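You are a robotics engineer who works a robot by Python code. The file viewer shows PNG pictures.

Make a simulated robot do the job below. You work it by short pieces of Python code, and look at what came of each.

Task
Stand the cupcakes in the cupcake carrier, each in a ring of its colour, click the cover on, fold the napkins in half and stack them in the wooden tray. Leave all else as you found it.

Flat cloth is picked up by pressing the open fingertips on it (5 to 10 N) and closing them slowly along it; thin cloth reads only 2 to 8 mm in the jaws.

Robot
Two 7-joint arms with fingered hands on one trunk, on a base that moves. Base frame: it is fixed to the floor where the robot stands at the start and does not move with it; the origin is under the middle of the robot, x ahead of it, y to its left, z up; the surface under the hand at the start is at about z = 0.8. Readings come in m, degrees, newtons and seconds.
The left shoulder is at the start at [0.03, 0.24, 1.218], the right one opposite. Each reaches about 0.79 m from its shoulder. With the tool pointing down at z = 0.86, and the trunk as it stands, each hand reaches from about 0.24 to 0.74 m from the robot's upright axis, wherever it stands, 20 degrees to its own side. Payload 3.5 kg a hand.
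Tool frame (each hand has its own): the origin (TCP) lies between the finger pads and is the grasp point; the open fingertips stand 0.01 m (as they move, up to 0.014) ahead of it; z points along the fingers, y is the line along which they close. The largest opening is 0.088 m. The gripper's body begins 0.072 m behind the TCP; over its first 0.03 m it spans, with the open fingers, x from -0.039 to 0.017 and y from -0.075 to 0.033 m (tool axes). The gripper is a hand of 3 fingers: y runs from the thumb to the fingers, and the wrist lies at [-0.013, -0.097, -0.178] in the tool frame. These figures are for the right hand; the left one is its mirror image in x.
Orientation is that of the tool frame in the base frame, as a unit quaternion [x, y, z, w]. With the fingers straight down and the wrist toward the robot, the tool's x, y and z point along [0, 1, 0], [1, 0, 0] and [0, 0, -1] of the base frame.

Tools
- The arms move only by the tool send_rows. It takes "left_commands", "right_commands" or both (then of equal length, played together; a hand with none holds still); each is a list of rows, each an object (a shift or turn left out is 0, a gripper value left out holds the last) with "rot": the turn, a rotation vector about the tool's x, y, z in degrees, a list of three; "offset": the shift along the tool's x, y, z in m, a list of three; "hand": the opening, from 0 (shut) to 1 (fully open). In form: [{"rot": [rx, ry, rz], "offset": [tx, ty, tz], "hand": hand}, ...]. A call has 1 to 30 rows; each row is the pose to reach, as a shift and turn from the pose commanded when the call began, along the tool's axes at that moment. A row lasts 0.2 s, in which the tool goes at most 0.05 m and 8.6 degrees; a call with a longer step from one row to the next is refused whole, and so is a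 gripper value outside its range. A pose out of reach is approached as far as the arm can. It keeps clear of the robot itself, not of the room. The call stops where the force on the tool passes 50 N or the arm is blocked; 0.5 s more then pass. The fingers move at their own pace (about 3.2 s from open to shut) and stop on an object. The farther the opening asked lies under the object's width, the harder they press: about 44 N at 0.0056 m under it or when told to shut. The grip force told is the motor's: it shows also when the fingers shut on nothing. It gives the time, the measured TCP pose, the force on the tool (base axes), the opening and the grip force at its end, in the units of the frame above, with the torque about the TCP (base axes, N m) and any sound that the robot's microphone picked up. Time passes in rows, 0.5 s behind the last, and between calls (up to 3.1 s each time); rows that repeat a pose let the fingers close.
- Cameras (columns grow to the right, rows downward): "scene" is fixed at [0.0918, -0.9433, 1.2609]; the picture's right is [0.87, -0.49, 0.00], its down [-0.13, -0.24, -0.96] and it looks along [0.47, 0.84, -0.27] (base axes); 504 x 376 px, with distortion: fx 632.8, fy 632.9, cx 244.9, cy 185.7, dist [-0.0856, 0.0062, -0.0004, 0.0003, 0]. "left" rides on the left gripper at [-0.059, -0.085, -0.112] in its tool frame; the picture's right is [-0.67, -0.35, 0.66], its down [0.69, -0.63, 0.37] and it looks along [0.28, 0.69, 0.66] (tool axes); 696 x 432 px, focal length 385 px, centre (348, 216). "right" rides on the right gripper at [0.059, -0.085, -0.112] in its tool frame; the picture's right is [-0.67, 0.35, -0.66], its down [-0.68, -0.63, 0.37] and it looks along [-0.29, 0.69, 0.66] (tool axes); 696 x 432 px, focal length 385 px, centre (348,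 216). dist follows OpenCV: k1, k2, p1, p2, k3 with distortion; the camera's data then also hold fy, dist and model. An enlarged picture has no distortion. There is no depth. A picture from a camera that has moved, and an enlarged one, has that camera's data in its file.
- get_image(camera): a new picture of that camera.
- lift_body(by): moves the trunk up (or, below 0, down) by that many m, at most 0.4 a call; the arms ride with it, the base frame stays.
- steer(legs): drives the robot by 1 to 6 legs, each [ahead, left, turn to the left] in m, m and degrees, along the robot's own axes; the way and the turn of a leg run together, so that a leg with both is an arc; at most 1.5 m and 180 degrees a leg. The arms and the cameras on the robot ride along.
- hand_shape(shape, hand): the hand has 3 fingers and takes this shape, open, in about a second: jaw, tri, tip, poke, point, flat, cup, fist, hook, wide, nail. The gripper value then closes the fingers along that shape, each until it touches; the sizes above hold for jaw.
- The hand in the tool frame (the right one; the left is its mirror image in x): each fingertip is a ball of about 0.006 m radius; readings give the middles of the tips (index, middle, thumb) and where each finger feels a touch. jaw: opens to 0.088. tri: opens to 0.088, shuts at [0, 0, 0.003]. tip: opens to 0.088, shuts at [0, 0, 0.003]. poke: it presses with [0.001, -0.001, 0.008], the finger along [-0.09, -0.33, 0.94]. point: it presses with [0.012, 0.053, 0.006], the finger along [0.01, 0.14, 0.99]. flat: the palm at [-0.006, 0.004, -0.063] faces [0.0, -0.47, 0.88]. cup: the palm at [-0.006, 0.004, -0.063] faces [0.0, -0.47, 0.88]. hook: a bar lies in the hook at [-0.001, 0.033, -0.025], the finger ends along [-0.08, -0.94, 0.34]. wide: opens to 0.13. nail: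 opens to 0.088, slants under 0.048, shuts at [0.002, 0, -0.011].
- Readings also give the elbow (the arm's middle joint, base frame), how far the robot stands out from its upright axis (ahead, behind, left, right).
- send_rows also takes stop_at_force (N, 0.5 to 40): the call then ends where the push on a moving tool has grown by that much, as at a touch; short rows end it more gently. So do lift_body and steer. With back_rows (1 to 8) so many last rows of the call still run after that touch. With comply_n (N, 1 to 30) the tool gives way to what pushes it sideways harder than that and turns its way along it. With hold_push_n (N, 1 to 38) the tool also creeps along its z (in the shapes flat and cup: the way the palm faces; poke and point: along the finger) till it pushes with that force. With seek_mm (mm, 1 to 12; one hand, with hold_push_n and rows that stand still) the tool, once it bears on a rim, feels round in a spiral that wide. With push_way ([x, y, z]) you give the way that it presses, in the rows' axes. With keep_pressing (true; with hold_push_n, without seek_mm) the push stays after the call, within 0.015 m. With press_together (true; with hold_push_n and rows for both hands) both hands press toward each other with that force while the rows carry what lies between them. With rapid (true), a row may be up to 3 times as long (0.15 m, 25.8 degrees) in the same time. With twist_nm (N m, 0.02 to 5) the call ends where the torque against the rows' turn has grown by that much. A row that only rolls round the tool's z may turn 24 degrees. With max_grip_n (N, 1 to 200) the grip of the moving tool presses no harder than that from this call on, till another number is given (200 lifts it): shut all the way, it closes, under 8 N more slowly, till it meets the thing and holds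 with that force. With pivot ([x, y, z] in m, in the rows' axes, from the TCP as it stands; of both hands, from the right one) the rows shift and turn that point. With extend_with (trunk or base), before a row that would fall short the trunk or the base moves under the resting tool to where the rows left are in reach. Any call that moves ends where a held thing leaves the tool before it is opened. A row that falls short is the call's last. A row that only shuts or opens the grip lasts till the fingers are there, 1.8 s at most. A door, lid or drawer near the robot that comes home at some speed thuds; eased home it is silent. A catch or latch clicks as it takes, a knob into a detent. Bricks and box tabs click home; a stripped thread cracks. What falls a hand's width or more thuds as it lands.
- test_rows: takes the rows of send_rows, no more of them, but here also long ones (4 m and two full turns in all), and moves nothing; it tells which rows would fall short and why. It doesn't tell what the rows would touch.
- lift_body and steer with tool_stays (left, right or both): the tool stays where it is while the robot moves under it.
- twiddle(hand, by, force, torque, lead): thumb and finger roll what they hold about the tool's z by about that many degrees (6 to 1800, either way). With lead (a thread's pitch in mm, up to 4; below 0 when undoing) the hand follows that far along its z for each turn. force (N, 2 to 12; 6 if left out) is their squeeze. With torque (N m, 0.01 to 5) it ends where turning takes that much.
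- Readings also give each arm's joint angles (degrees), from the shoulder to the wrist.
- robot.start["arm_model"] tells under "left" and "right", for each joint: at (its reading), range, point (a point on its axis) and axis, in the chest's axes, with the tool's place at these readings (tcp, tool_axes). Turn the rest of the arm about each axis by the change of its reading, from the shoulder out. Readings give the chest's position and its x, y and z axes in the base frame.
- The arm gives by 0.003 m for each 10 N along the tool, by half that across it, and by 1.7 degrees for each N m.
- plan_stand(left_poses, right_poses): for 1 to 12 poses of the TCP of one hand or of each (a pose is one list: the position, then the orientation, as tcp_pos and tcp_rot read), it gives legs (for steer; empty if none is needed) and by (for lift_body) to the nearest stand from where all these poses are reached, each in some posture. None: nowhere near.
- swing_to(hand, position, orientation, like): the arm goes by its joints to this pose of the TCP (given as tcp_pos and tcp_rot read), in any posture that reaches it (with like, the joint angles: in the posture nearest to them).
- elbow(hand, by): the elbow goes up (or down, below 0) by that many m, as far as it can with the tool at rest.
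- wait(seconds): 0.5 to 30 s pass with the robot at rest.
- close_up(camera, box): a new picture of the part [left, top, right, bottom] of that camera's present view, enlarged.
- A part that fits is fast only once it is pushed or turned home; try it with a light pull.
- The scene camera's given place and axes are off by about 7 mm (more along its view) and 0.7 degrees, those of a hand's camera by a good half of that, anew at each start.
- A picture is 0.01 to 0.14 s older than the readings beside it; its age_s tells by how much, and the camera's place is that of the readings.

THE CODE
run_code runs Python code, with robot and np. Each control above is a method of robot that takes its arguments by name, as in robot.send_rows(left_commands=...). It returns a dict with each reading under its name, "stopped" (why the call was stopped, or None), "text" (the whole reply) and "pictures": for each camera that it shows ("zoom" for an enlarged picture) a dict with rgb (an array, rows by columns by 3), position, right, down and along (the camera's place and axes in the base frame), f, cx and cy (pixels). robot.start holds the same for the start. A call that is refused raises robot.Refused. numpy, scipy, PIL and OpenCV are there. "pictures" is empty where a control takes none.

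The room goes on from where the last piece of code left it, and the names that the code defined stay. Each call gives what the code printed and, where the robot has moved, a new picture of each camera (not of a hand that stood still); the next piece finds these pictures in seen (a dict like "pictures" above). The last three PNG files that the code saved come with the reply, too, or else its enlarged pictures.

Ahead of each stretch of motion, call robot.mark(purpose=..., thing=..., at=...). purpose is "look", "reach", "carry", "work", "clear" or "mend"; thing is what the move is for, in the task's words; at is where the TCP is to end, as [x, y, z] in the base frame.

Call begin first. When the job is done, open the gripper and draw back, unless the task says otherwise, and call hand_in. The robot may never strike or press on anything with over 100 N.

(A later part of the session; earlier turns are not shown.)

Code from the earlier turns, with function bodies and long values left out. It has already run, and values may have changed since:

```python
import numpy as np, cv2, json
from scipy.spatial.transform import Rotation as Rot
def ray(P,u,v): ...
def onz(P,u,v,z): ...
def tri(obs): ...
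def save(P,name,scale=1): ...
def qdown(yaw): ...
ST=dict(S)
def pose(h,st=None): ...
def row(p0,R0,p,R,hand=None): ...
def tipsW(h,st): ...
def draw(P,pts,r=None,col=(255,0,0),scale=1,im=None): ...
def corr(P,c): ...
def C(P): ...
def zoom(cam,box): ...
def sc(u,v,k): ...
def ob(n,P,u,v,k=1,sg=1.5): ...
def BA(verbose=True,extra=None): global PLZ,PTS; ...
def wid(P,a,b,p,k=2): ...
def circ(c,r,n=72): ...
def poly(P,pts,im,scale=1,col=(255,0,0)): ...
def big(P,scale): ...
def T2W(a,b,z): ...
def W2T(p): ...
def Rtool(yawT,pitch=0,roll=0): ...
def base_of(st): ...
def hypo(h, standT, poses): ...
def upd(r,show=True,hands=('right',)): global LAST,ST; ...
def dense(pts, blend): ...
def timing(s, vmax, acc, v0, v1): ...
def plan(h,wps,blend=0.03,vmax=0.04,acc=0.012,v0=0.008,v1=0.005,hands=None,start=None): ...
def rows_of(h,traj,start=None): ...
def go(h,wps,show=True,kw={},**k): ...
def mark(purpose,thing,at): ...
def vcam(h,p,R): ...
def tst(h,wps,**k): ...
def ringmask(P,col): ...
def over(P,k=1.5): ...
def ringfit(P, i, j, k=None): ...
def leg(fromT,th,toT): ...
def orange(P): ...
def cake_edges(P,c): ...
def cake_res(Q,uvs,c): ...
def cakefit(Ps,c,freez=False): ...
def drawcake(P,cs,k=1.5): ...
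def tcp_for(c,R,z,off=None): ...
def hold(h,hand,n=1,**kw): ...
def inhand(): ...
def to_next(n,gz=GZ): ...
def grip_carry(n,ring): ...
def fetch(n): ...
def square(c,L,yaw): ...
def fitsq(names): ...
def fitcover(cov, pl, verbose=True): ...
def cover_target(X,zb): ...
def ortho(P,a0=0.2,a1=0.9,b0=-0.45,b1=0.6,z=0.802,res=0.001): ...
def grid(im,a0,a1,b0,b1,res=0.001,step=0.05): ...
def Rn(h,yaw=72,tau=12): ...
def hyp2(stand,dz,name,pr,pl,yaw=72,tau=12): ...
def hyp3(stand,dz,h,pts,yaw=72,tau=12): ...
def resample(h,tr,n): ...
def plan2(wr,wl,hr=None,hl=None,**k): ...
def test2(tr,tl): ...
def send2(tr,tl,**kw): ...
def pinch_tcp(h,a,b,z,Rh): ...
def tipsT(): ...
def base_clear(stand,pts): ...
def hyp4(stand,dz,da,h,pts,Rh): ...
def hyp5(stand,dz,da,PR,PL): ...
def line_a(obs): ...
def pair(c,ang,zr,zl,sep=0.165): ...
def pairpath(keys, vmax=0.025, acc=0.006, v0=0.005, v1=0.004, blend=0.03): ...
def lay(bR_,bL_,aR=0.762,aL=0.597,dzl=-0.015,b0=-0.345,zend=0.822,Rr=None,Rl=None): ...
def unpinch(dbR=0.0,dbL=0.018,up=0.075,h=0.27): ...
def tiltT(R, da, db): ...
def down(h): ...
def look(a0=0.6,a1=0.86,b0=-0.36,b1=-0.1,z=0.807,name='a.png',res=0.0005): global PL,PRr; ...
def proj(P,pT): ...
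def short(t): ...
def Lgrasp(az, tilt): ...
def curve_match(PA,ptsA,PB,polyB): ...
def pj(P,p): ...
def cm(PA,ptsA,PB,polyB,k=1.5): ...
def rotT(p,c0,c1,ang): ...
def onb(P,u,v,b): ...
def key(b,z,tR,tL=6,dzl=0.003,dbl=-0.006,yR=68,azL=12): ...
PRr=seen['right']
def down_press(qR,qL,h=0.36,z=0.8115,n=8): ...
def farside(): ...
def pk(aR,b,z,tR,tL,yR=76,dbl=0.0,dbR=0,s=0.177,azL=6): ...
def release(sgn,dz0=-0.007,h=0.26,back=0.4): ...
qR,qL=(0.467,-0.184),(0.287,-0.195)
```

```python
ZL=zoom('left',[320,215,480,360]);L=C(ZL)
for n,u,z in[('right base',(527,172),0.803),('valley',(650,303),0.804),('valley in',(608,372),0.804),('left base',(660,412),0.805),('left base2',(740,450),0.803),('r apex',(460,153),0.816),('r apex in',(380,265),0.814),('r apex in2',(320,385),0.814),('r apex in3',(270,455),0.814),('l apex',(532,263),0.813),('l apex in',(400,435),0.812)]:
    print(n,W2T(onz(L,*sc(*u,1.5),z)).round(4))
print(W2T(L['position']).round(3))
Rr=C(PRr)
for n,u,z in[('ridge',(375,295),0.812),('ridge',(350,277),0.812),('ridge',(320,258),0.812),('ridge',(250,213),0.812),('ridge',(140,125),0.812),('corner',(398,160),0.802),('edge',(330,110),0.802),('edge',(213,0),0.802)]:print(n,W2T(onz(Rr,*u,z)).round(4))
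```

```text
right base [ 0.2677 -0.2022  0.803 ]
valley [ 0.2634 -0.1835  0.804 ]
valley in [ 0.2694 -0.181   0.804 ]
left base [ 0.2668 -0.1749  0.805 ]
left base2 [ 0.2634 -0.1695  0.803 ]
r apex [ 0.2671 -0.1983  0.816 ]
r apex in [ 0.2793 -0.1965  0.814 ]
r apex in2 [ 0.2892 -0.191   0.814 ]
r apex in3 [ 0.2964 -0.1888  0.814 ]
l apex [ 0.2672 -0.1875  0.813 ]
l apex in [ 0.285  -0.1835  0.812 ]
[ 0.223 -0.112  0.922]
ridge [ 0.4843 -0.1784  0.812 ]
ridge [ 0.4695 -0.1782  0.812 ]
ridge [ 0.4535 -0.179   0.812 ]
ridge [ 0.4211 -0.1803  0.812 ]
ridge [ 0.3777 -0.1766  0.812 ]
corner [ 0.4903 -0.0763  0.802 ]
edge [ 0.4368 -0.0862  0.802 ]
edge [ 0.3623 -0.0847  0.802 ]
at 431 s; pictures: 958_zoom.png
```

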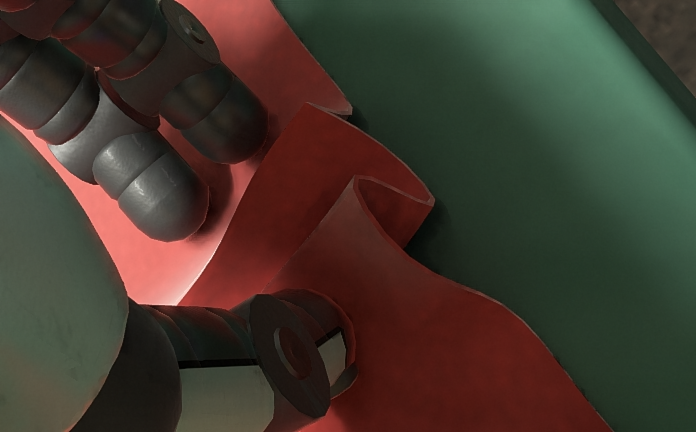

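```python
pR,RR_=pose('right')
tr=[(pR+T2W(0,0,0.003),RR_,0.3),(pR+T2W(0,-0.001,0.005),RR_,0.48),(pR+T2W(0,-0.004,0.006),RR_,0.48),(pR+T2W(0,-0.007,0.006),RR_,0.48),(pR+T2W(0,-0.008,0.0055),RR_,0.48),(pR+T2W(0,-0.008,0.004),RR_,0.48)]
upd(robot.send_rows(right_commands=rows_of('right',tr)),True,('right',));tipsT()
upd(robot.send_rows(right_commands=[{'hand':0.48,'offset':[0,0,0.001]}]+[{'hand':0.48,'offset':[0,0,0.002]}]*4,hold_push_n=7,keep_pressing=True),True,('right',))
mark('work','red napkin',T2W(0.467,-0.178,0.81))
f=np.r_[np.linspace(0.08,1,8),1,1,1,1]
rr=[{'hand':0.0,'offset':[0,float(0.013*s),0]} for s in f];rl=[{'hand':0.0,'offset':[0,float(-0.006*min(1,s*1.8)),0]} for s in f]
upd(robot.send_rows(right_commands=rr,left_commands=rl,hold_push_n=5.5,max_grip_n=14),True,('right','left'));tipsT();print(ST['right_fingertips'],ST['left_fingertips'])
look(0.2,0.56,-0.35,-0.03,z=0.802,res=0.0006);save(zoom('scene',[200,325,280,376]),'c.png')
```

```text
t=432.7 right T[ 0.4676 -0.1911  0.811 ] F[-1.0, 2.1, 2.0] gap 0.0408 grip 0.0 elbow [ 0.292 -0.525  0.994] 
    ["right joints allow a turn about the tool's z of: [100.0, -70.0]", 'stops so far: 2']
right [[0.4682, -0.1631, 0.8091], [0.4813, -0.1666, 0.8081], [0.463, -0.2179, 0.808]]
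left [[0.2829, -0.212, 0.8076], [0.2971, -0.2101, 0.8081], [0.2854, -0.1783, 0.8073]]
t=434.1 right T[ 0.4677 -0.1904  0.8101] F[-1.5, 2.3, 8.8] gap 0.0416 grip 0.1 elbow [ 0.292 -0.524  0.994] 
    ["right joints allow a turn about the tool's z of: [100.0, -70.0]", 'stops so far: 2']
t=437.0 right T[ 0.4698 -0.1787  0.8089] F[-2.5, -0.6, 5.3] gap 0.0024 grip 14.1 elbow [ 0.295 -0.512  0.995] 
t=437.0 left T[ 0.287  -0.1901  0.8102] F[1.8, -3.5, 6.7] gap 0.0036 grip 13.8 elbow [0.059 0.073 0.939] 
    ["left joints allow a turn about the tool's z of: [220.0, -90.0]", "right joints allow a turn about the tool's z of: [100.0, -70.0]", 'stops so far: 2']
right [[0.4645, -0.1835, 0.8076], [0.4767, -0.1848, 0.8073], [0.4669, -0.1937, 0.8067]]
left [[0.2826, -0.1979, 0.8078], [0.2975, -0.1961, 0.8071], [0.2857, -0.1854, 0.8096]]
[[0.0043, -0.0057, 0.0012], [-0.0079, -0.0048, 0.0015], [0.0002, -0.0153, 0.0019]] [[-0.0048, 0.0075, 0.0025], [0.0102, 0.0065, 0.0032], [-0.001, -0.0048, 0.0005]]
at 437 s; pictures: scene, right, left, a.png, c.png
```

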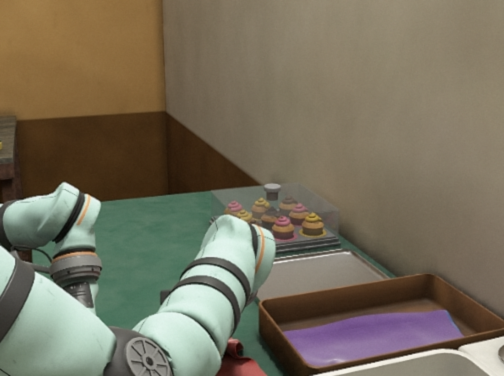

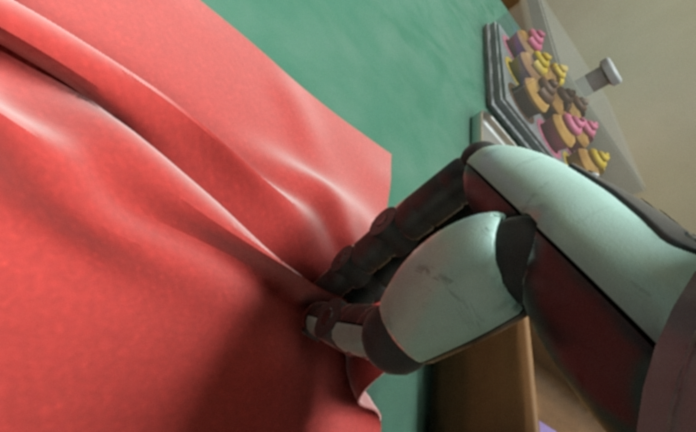

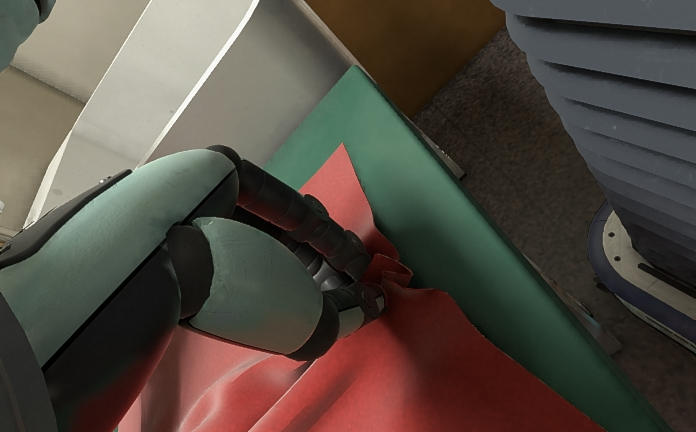

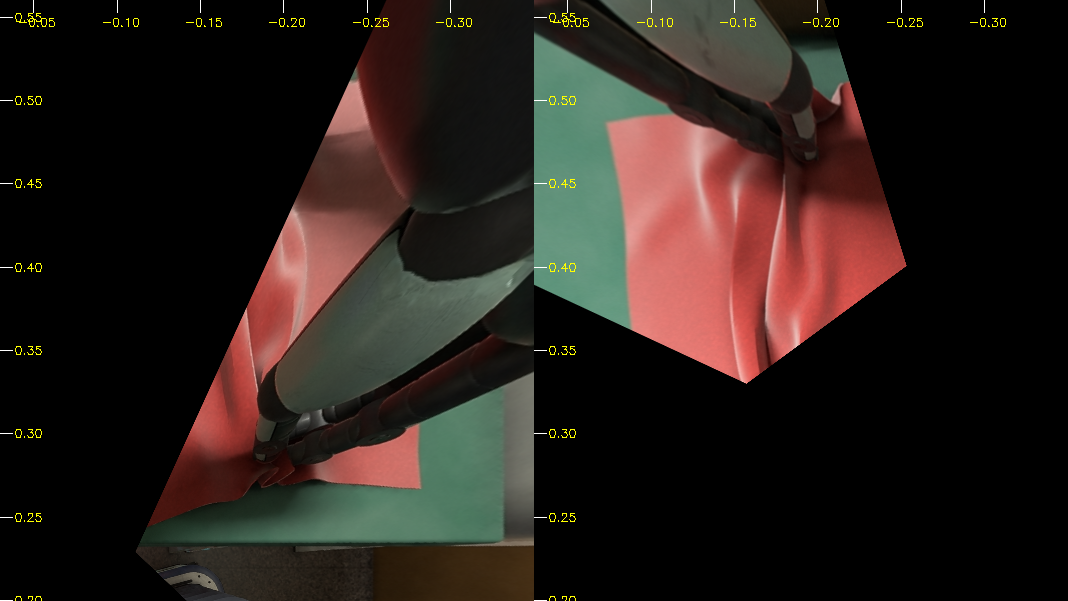

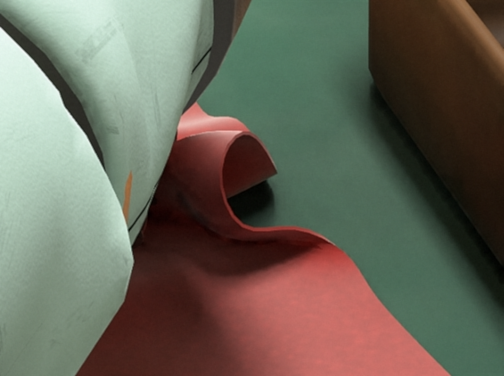

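```python
pR,RR_=pose('right');pL,RL_=pose('left')
mark('carry','red napkin',T2W(0.765,-0.2,0.84))
tr,tl=pairpath([(pR+T2W(-0.001,-0.002,0.045),RR_,pL+T2W(0.001,0.002,0.045),RL_)],vmax=0.01,acc=0.003,v0=0.002,v1=0.003)
send2(tr,tl);tipsT()
look(0.2,0.56,-0.35,-0.03,z=0.802,res=0.0006);save(zoom('scene',[150,290,290,376]),'c.png')
```

```text
t=439.4 right T[ 0.4687 -0.1802  0.8524] F[-0.6, -0.1, -1.8] gap 0.0016 grip 13.9 elbow [ 0.306 -0.523  1.01 ] 
t=439.4 left T[ 0.2882 -0.1868  0.8526] F[-0.7, -0.6, -0.6] gap 0.0032 grip 13.9 elbow [0.078 0.089 0.955] 
    ["left joints allow a turn about the tool's z of: [230.0, -100.0]", "right joints allow a turn about the tool's z of: [110.0, -80.0]", 'stops so far: 2']
right [[0.4639, -0.1828, 0.8515], [0.4756, -0.1863, 0.8508], [0.4658, -0.1952, 0.8502]]
left [[0.2841, -0.1941, 0.8498], [0.2973, -0.1909, 0.8485], [0.2869, -0.1821, 0.852]]
at 439 s; pictures: scene, right, left, a.png, c.png
```

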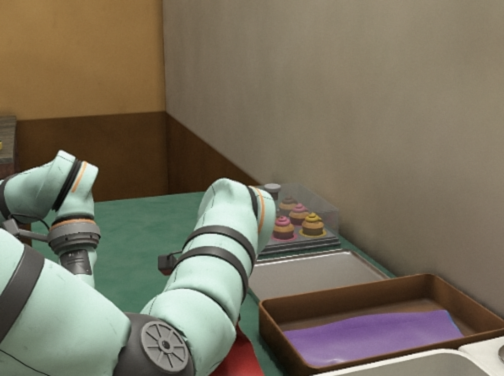

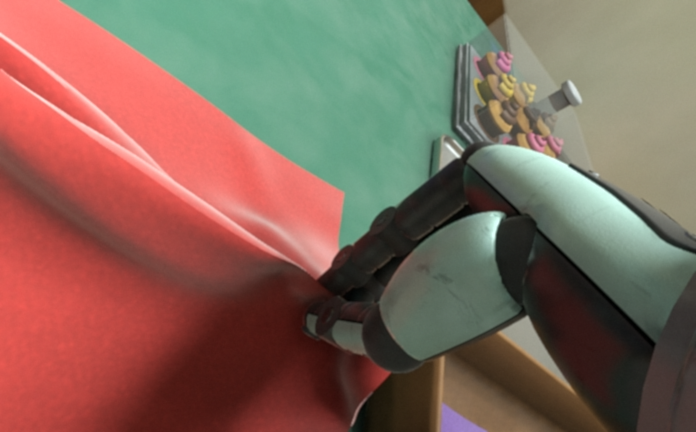

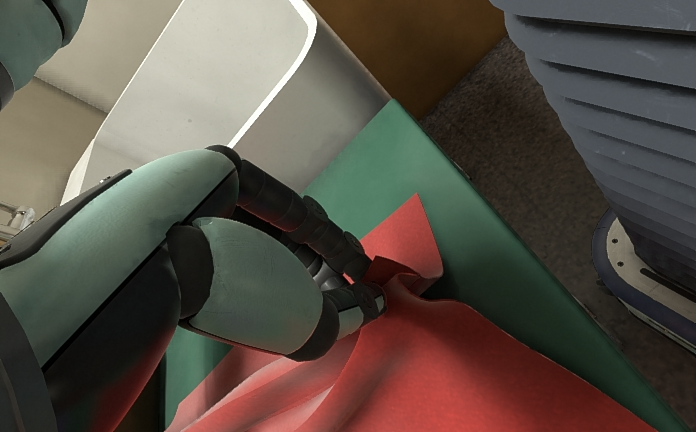

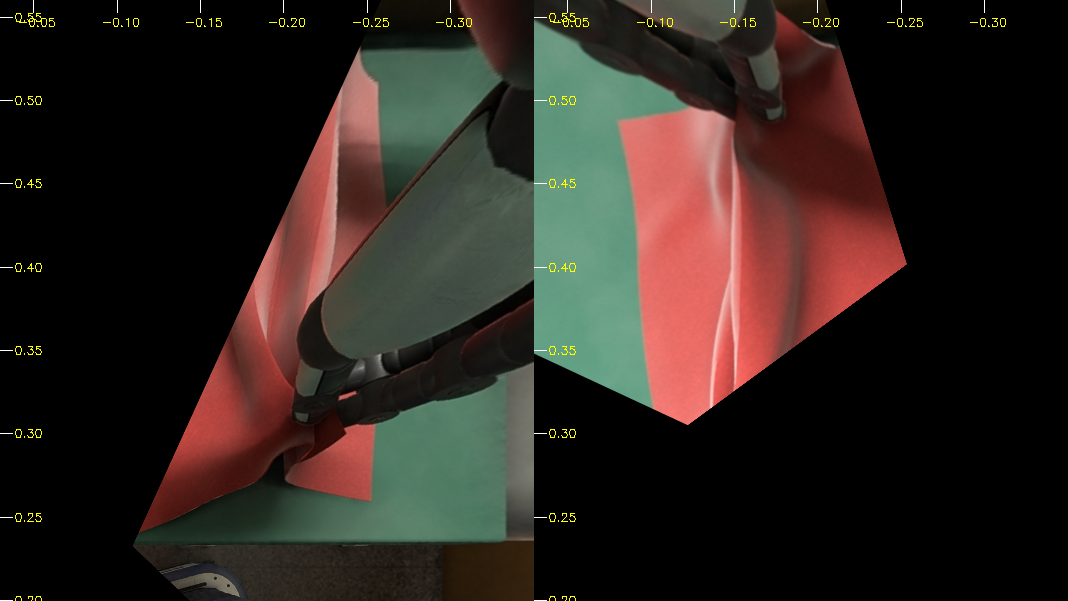

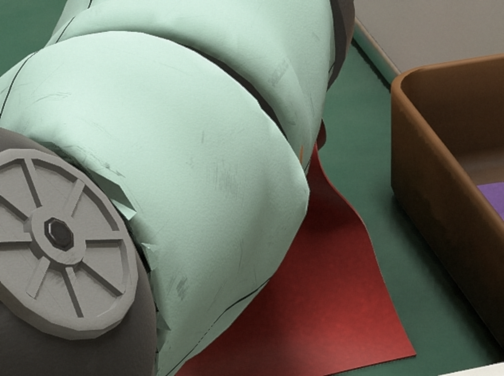

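```python
pR,RR_=pose('right');pL,RL_=pose('left')
mark('mend','red napkin',T2W(0.468,-0.165,0.812))
tr,tl=pairpath([(T2W(0.4685,-0.179,0.8105),RR_,T2W(0.288,-0.187,0.82),RL_)],vmax=0.01,acc=0.003,v0=0.003,v1=0.002)
p0=tr[-1][0];th=p0+RR_.apply([0,-0.013,0.002])
for s in(0.1,0.25,0.45,0.65,0.85,1,1,1,1):
    R=RR_*Rot.from_euler('x',-12*min(1,s*1.5),degrees=True);y=-0.013-0.02*s
    tr.append((th-R.apply([0,y,0.002]),R,0.6));tl.append(tl[-1])
t=test2(tr,tl);print(t)
if 'every' in t[1][0]:
    send2(tr,tl);tipsT()
    look(0.2,0.56,-0.35,-0.03,z=0.802,res=0.0006);save(zoom('scene',[190,310,290,376]),'c.png')
```

```text
(16, ['every row is in reach'])
t=443.5 right T[ 0.4721 -0.1605  0.8173] F[-1.3, -0.6, -0.2] gap 0.0512 grip 0.1 elbow [ 0.278 -0.518  0.98 ] 
t=443.5 left T[ 0.2876 -0.1866  0.8202] F[0.1, 0.0, 1.5] gap 0.0032 grip 14.3 elbow [0.063 0.078 0.943] 
    ["left joints allow a turn about the tool's z of: [230.0, -90.0]", "right joints allow a turn about the tool's z of: [80.0, -80.0]", 'stops so far: 2']
right [[0.4733, -0.1283, 0.8214], [0.4865, -0.1302, 0.8214], [0.4665, -0.1917, 0.808]]
left [[0.2836, -0.1939, 0.8174], [0.2967, -0.1907, 0.8161], [0.2864, -0.1819, 0.8196]]
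at 444 s; pictures: scene, right, left, a.png, c.png
```

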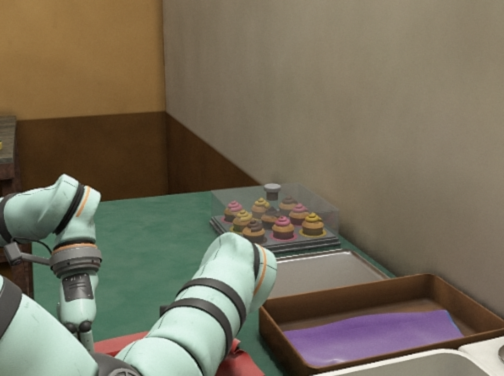

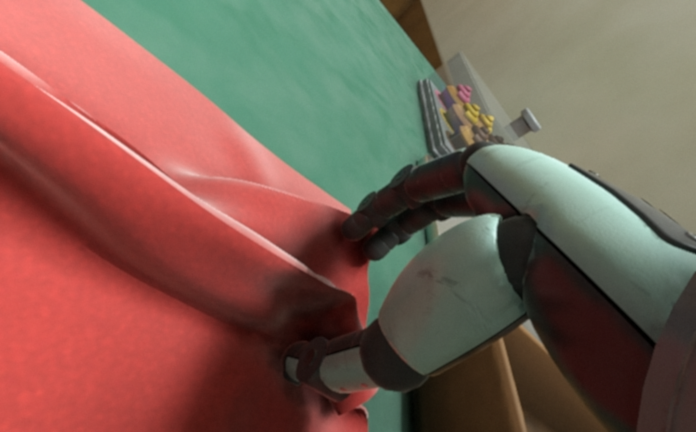

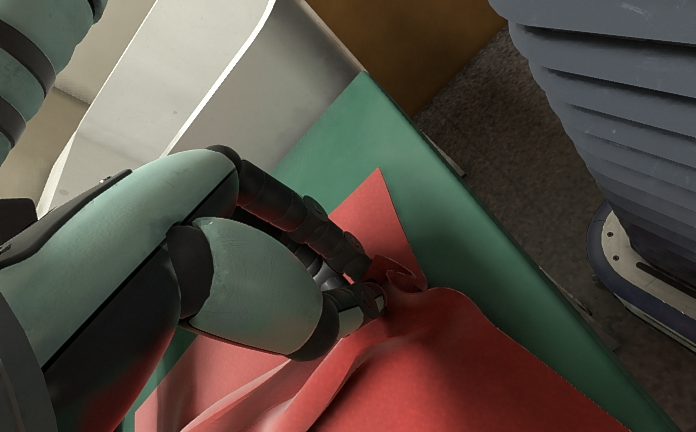

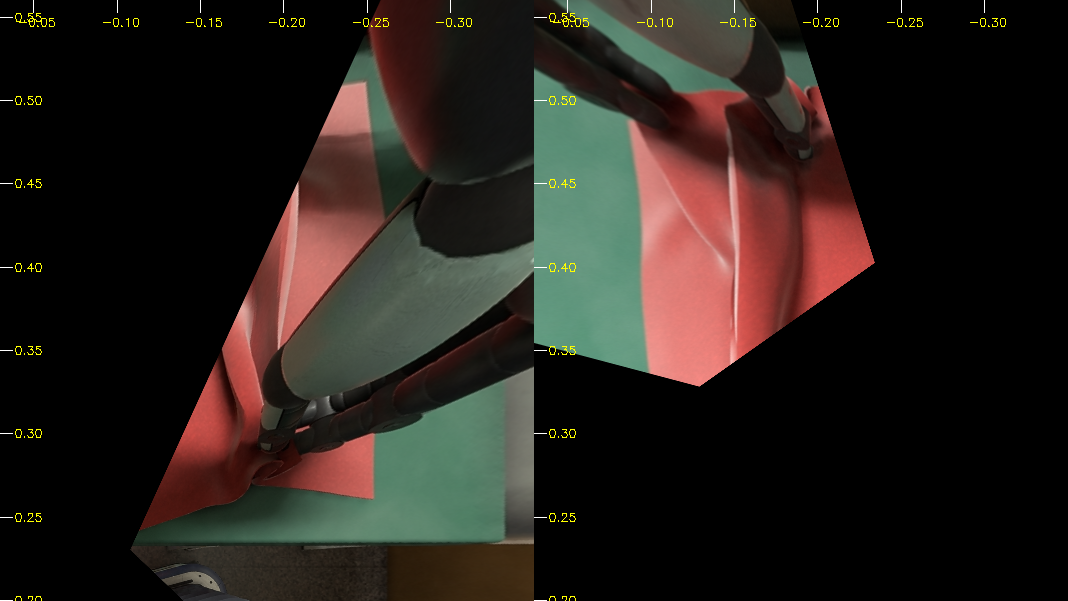

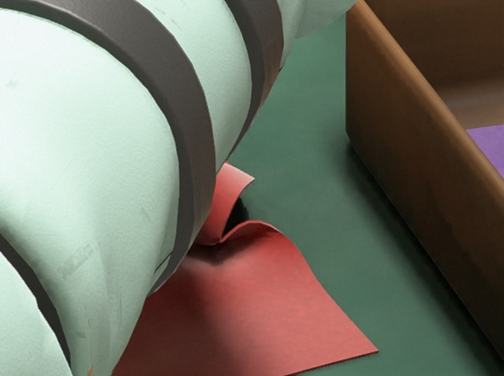

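```python
ZR=zoom('right',[130,130,420,432]);save(ZR,'a.png',1.5);ZL=zoom('left',[110,320,330,432]);save(ZL,'b.png',1.5);ZS=zoom('scene',[215,330,275,376]);save(ZS,'c.png',1.5)
print(W2T(C(ZR)['position']).round(3),W2T(C(ZL)['position']).round(3))
```

```text
[ 0.393 -0.259  0.908] [ 0.224 -0.103  0.932]
at 444 s; pictures: a.png, b.png, c.png
```

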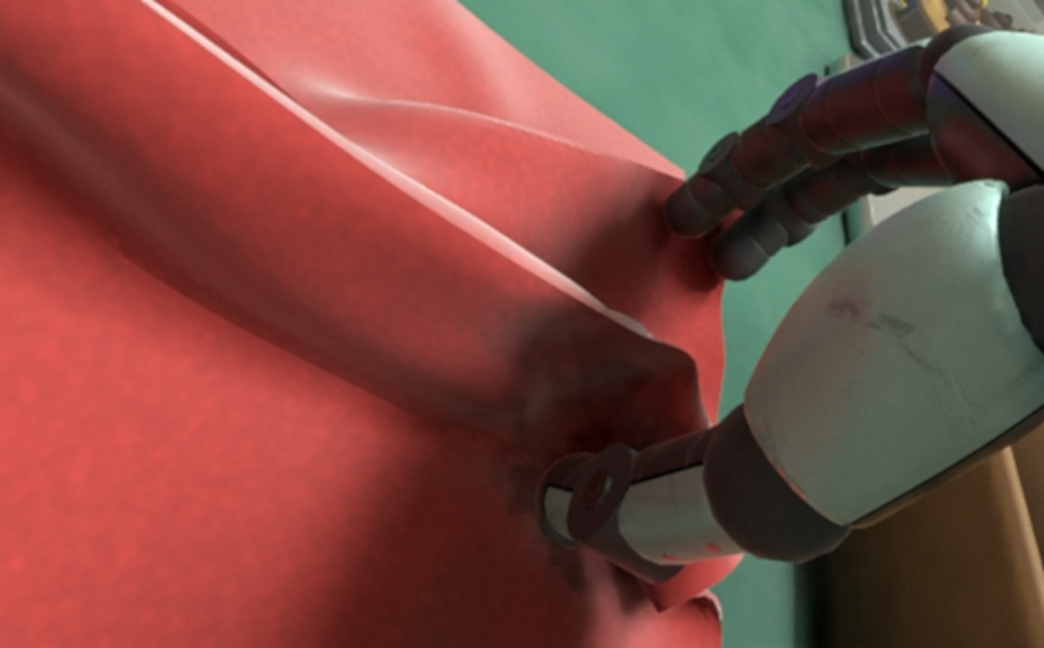

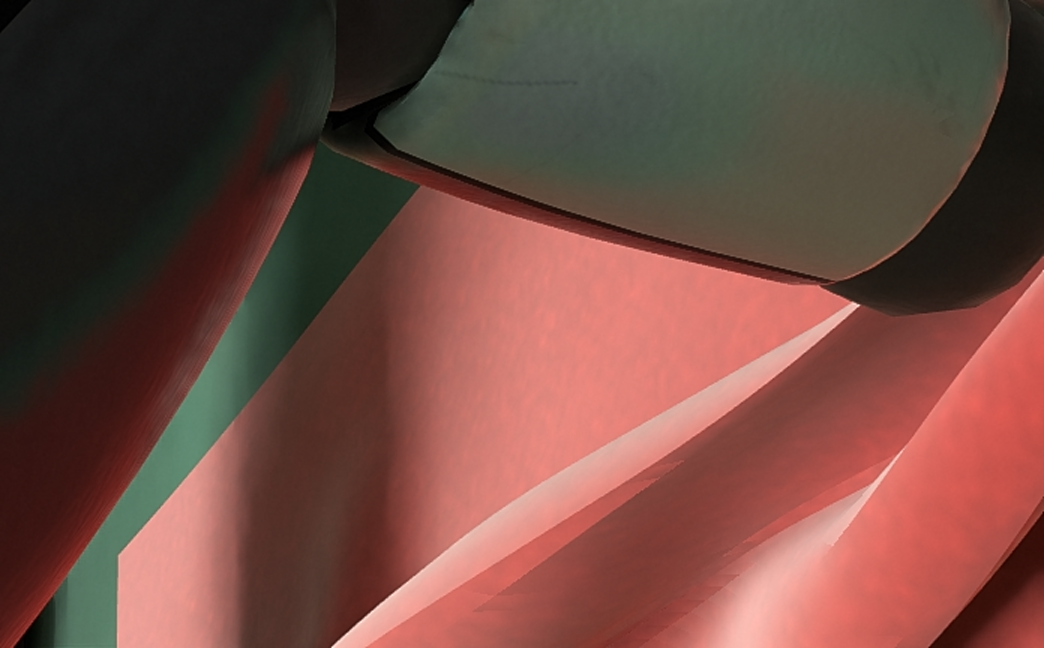

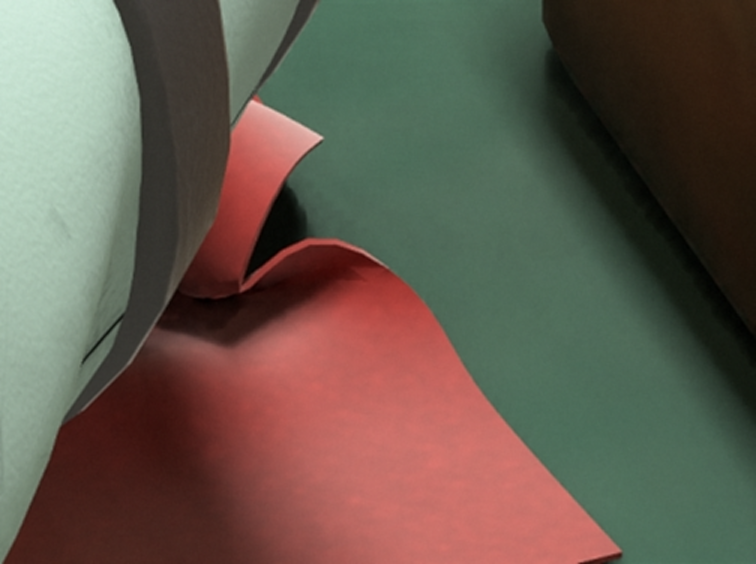

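```python
pR,RR_=pose('right');tips=tipsW('right',ST);th=np.array(tips[2]);thT=RR_.inv().apply(th-pR)
tr=[]
for s in(0.15,0.4,0.65,0.85,1):
    R=RR_*Rot.from_euler('x',12.3*s,degrees=True);tr.append((th-R.apply(thT)+[0,0,0.0003*s],R,0.6))
upd(robot.send_rows(right_commands=rows_of('right',tr)),True,('right',));tipsT()
upd(robot.send_rows(right_commands=[{'hand':0.6}]*5,hold_push_n=6.5,keep_pressing=True),True,('right',));tipsT()
look(0.2,0.56,-0.35,-0.03,z=0.802,res=0.0006)
```

```text
t=445.0 right T[ 0.4721 -0.159   0.8111] F[-0.8, 1.4, 1.4] gap 0.0512 grip 0.1 elbow [ 0.299 -0.495  1.   ] 
    ["right joints allow a turn about the tool's z of: [100.0, -60.0]", 'stops so far: 2']
right [[0.4734, -0.1266, 0.8084], [0.4866, -0.1285, 0.8084], [0.4663, -0.1914, 0.8087]]
left [[0.2836, -0.1938, 0.8174], [0.2967, -0.1906, 0.8161], [0.2863, -0.1818, 0.8196]]
t=446.3 right T[ 0.4723 -0.159   0.8094] F[-1.5, 1.1, 6.1] gap 0.0516 grip 0.1 elbow [ 0.299 -0.495  1.   ] 
    ["right joints allow a turn about the tool's z of: [100.0, -60.0]", 'stops so far: 2']
right [[0.4736, -0.1267, 0.8068], [0.4868, -0.1286, 0.8067], [0.4665, -0.1915, 0.8069]]
left [[0.2833, -0.1939, 0.8175], [0.2964, -0.1907, 0.8162], [0.286, -0.1819, 0.8197]]
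at 446 s; pictures: scene, right, a.png
```

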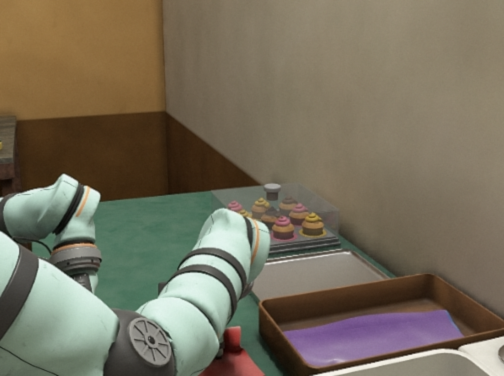

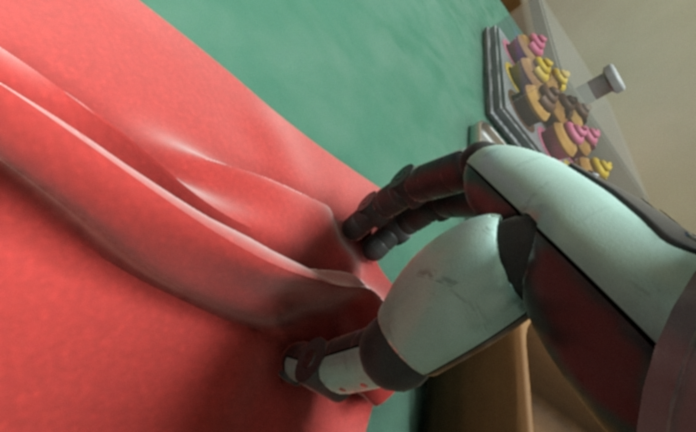

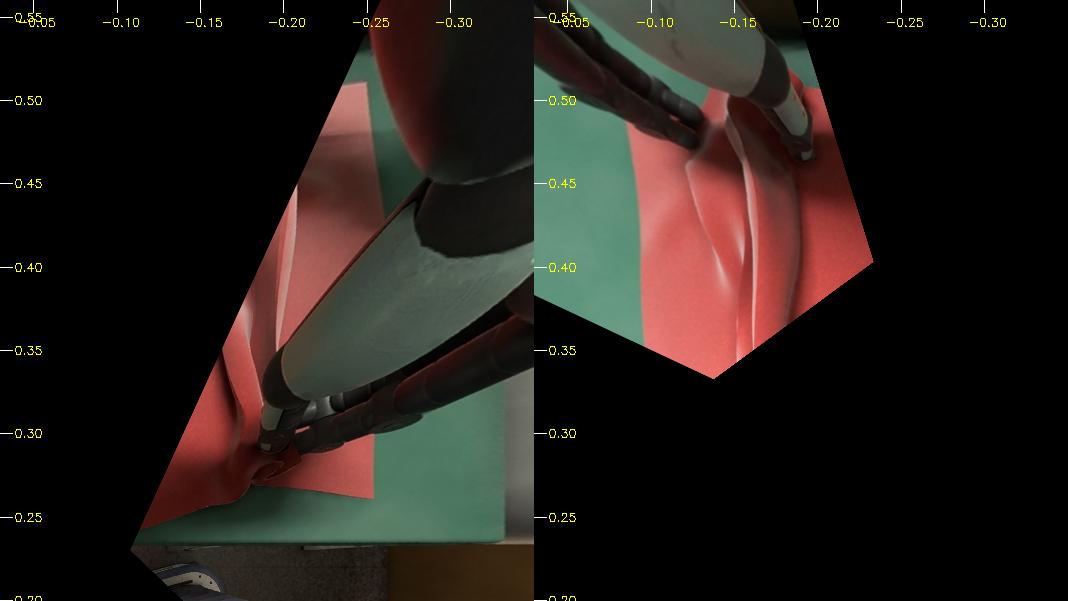

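```python
mark('work','red napkin',T2W(0.469,-0.182,0.81))
f=np.r_[np.linspace(0.05,1,10),1,1,1,1]
rr=[{'hand':0.0,'offset':[0,float(-0.018*s),0]} for s in f]
upd(robot.send_rows(right_commands=rr,hold_push_n=4.5,max_grip_n=14),True,('right',));tipsT();print(ST['right_fingertips'])
look(0.2,0.56,-0.35,-0.03,z=0.802,res=0.0006);save(zoom('scene',[190,310,290,376]),'c.png')
```

```text
t=451.7 right T[ 0.4694 -0.1758  0.8095] F[0.7, 5.5, 4.8] gap 0.0 grip 14.1 elbow [ 0.296 -0.512  0.997] 
    ["right joints allow a turn about the tool's z of: [100.0, -70.0]", 'stops so far: 2']
right [[0.4636, -0.1792, 0.8088], [0.4796, -0.1808, 0.8083], [0.4675, -0.1909, 0.808]]
left [[0.2837, -0.1939, 0.8169], [0.2968, -0.1907, 0.8156], [0.2865, -0.1819, 0.8191]]
[[0.0051, -0.0044, 0.0006], [-0.0109, -0.0031, 0.0012], [-0.0008, -0.0152, 0.0013]]
at 452 s; pictures: scene, right, a.png, c.png
```

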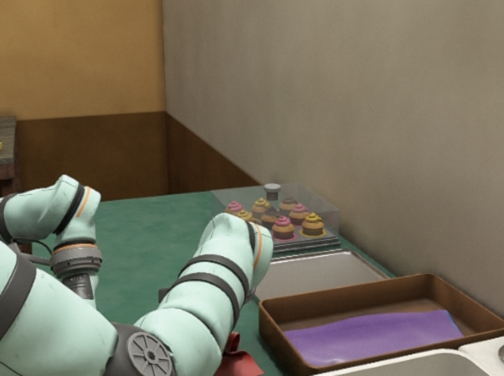

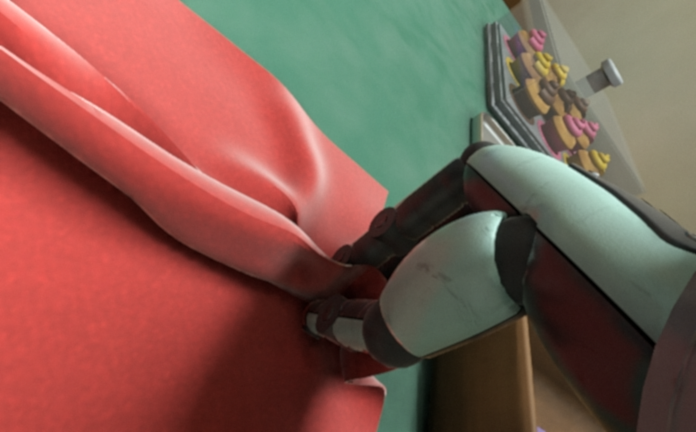

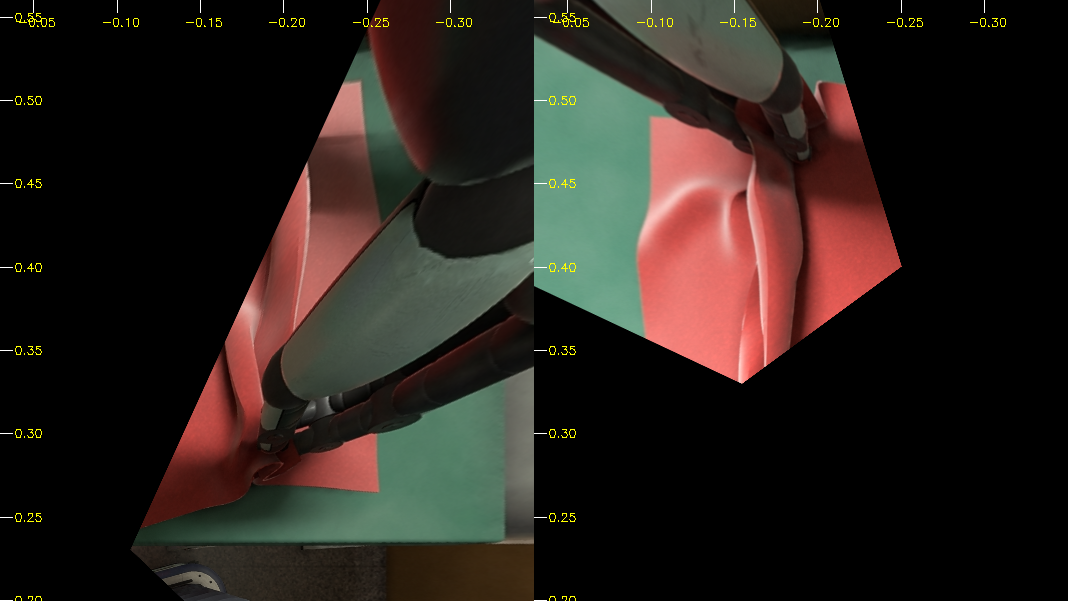

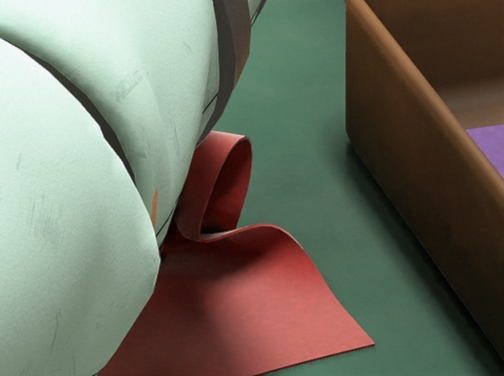

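```python
pR,RR_=pose('right');pL,RL_=pose('left');print(np.linalg.norm(pR-pL))
def rk(aR,bR,zR,bL,zL,tR,tL,s=0.179,yR=76,azL=6):
    return (T2W(aR,bR,zR),tiltT(Rtool(yR),tR,0),T2W(aR-s,bL,zL),Lgrasp(azL,tL))
KA=[(pR+T2W(-0.001,-0.001,0.035),RR_,pL+T2W(0.001,0,0.04),RL_),rk(0.475,-0.185,0.93,-0.192,0.95,2,2,yR=79),rk(0.58,-0.225,0.97,-0.23,0.99,8,6),rk(0.69,-0.27,0.97,-0.275,0.99,14,10)]
tr,tl=pairpath(KA,vmax=0.025,acc=0.004,v0=0.003);t=test2(tr,tl);print(t)
if 'every' in t[1][0]:
    mark('carry','red napkin',T2W(0.768,-0.228,0.842))
    send2(tr,tl)
    ZS=zoom('scene',[230,160,470,360]);save(ZS,'a.png',1.5)
```

```text
0.18230150849622717
(21, ['every row is in reach'])
t=457.0 right T[ 0.6909 -0.2712  0.9679] F[-0.1, 1.2, 0.9] gap 0.0 grip 14.2 elbow [ 0.371 -0.484  1.123] 
t=457.0 left T[ 0.5113 -0.2747  0.989 ] F[-0.1, -0.5, 0.5] gap 0.0032 grip 14.0 elbow [ 0.242 -0.026  1.112] 
    ["left joints allow a turn about the tool's z of: [20.0, -110.0]", "right joints allow a turn about the tool's z of: [80.0, -10.0]", 'stops so far: 2']
at 457 s; pictures: scene, right, left, a.png
```

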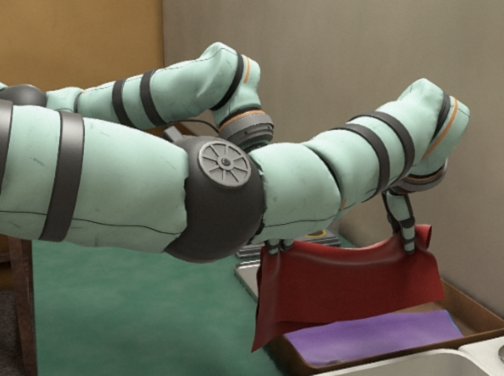

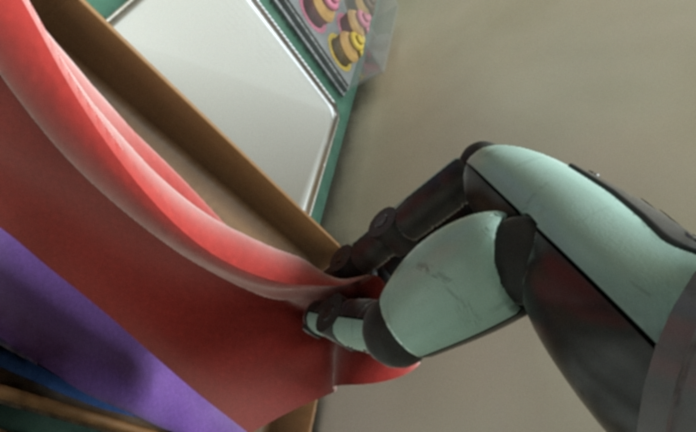

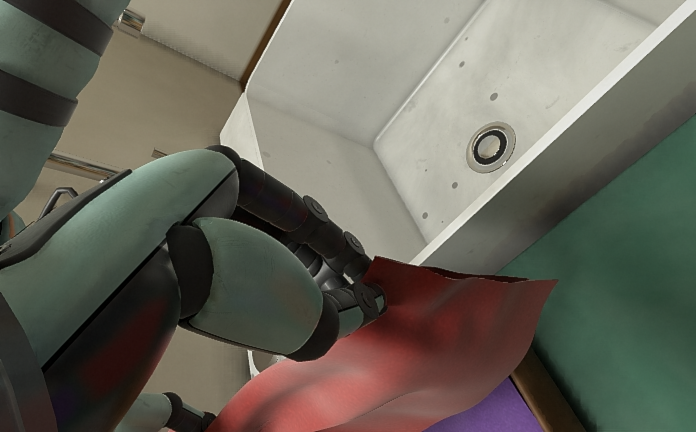

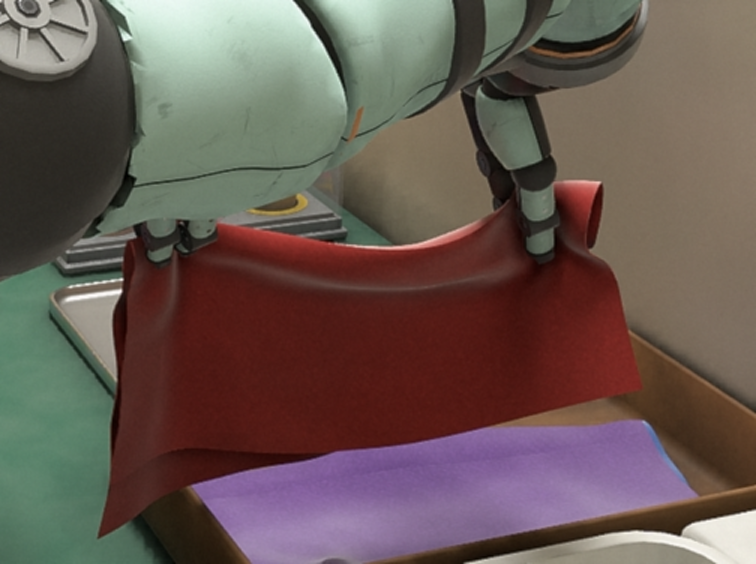

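```python
PL=seen['left'];PL['cam']='left'
ZL=zoom('left',[350,230,580,400]);save(ZL,'a.png',1.5);Z2=zoom('scene',[235,225,335,360]);save(Z2,'b.png',1.5);Z3=zoom('scene',[380,205,470,320]);save(Z3,'c.png',1.5)
S=C(ZS);L=C(PL)
for n,s_,l_ in[('left near',(98,538),(558,279)),('right near',(110,482),(527,280))]:
    p,e=tri([(S,*sc(*s_,1.5)),(L,*l_)]);print(n,W2T(p).round(3),e)
for u in[(641,389),(602,181),(400,440),(170,450),(360,248)]:print(u,[onb(S,*sc(*u,1.5),b).round(3).tolist() for b in(-0.275,-0.29)])
```

```text
left near [ 0.483 -0.282  0.858] [0.0004, 0.0004]
right near [ 0.489 -0.282  0.884] [0.0003, 0.0003]
(641, 389) [[0.758, -0.275, 0.88], [0.746, -0.29, 0.889]]
(602, 181) [[0.726, -0.275, 0.988], [0.715, -0.29, 0.995]]
(400, 440) [[0.63, -0.275, 0.875], [0.622, -0.29, 0.884]]
(170, 450) [[0.518, -0.275, 0.89], [0.512, -0.29, 0.899]]
(360, 248) [[0.606, -0.275, 0.972], [0.598, -0.29, 0.979]]
at 457 s; pictures: a.png, b.png, c.png
```

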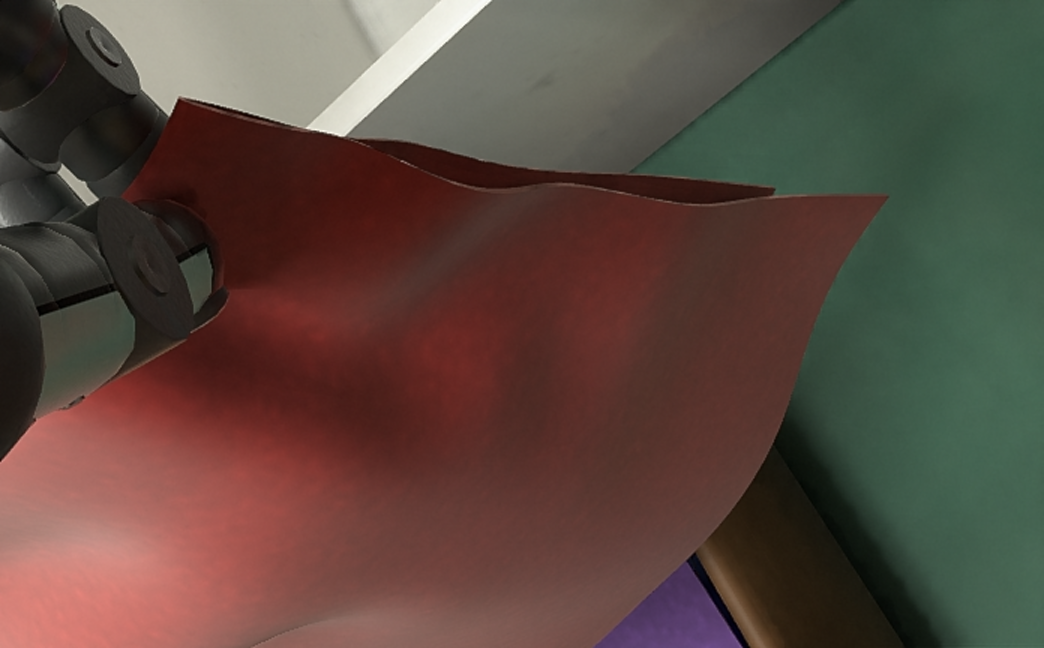

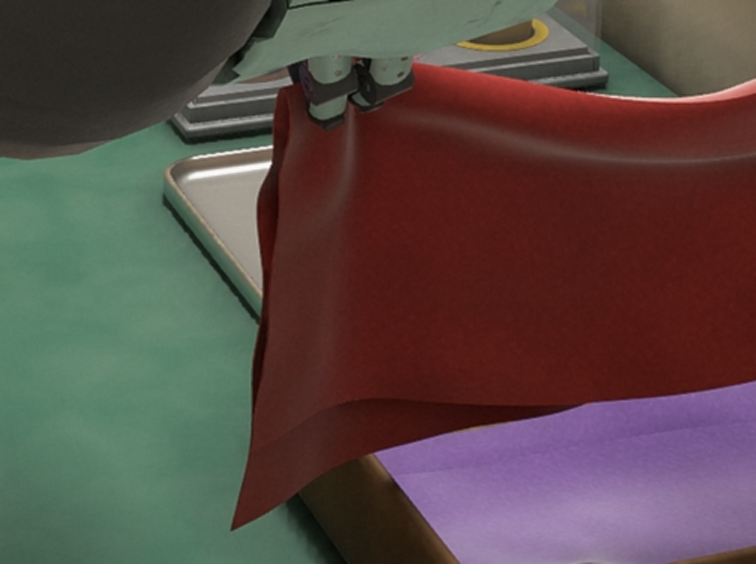

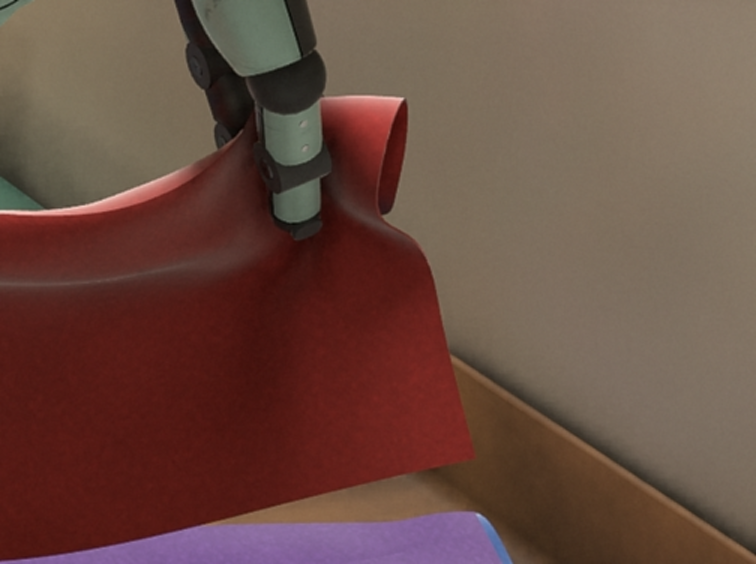

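```python
upd(robot.lift_body(by=-0.175,tool_stays='both'),True,('right','left'));print(ST['trunk travel left (down, up)'])
KB=[rk(0.762,-0.298,0.965,-0.301,0.992,19,12,s=0.177),rk(0.768,-0.305,0.922,-0.306,0.955,17,11,s=0.176),rk(0.768,-0.29,0.905,-0.285,0.935,16,10,s=0.176),rk(0.768,-0.246,0.866,-0.216,0.87,14,6,s=0.176),rk(0.768,-0.231,0.85,-0.198,0.845,13,5,s=0.176)]
tr,tl=pairpath(KB,vmax=0.014,acc=0.004,v0=0.004,v1=0.003,blend=0.012);t=test2(tr,tl);print(t)
if 'every' in t[1][0] and len(tr)<=30:
    send2(tr,tl)
    ZS=zoom('scene',[250,230,504,376]);save(ZS,'b.png',1.5);look(0.5,0.86,z=0.822)
```

```text
t=460.2 right T[ 0.6903 -0.2713  0.9692] F[-1.4, 1.7, 0.1] gap 0.0 grip 13.8 elbow [ 0.446 -0.528  0.991] 
t=460.2 left T[ 0.5112 -0.274   0.9911] F[0.3, -0.3, 1.6] gap 0.0032 grip 14.0 elbow [0.331 0.008 1.01 ] 
    ['stops so far: 2']
[-0.102, 0.353]
(23, ['every row is in reach'])
t=465.9 right T[ 0.767  -0.2312  0.8478] F[-1.3, 2.2, -0.4] gap 0.0 grip 13.7 elbow [ 0.45  -0.438  0.974] 
t=465.9 left T[ 0.5924 -0.1983  0.8435] F[-0.7, -1.0, 1.8] gap 0.0032 grip 14.5 elbow [0.322 0.01  0.947] 
    ["left joints allow a turn about the tool's z of: [20.0, -140.0]", "right joints allow a turn about the tool's z of: [120.0, 0.0]", 'stops so far: 2']
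at 466 s; pictures: scene, right, left, b.png, a.png
```

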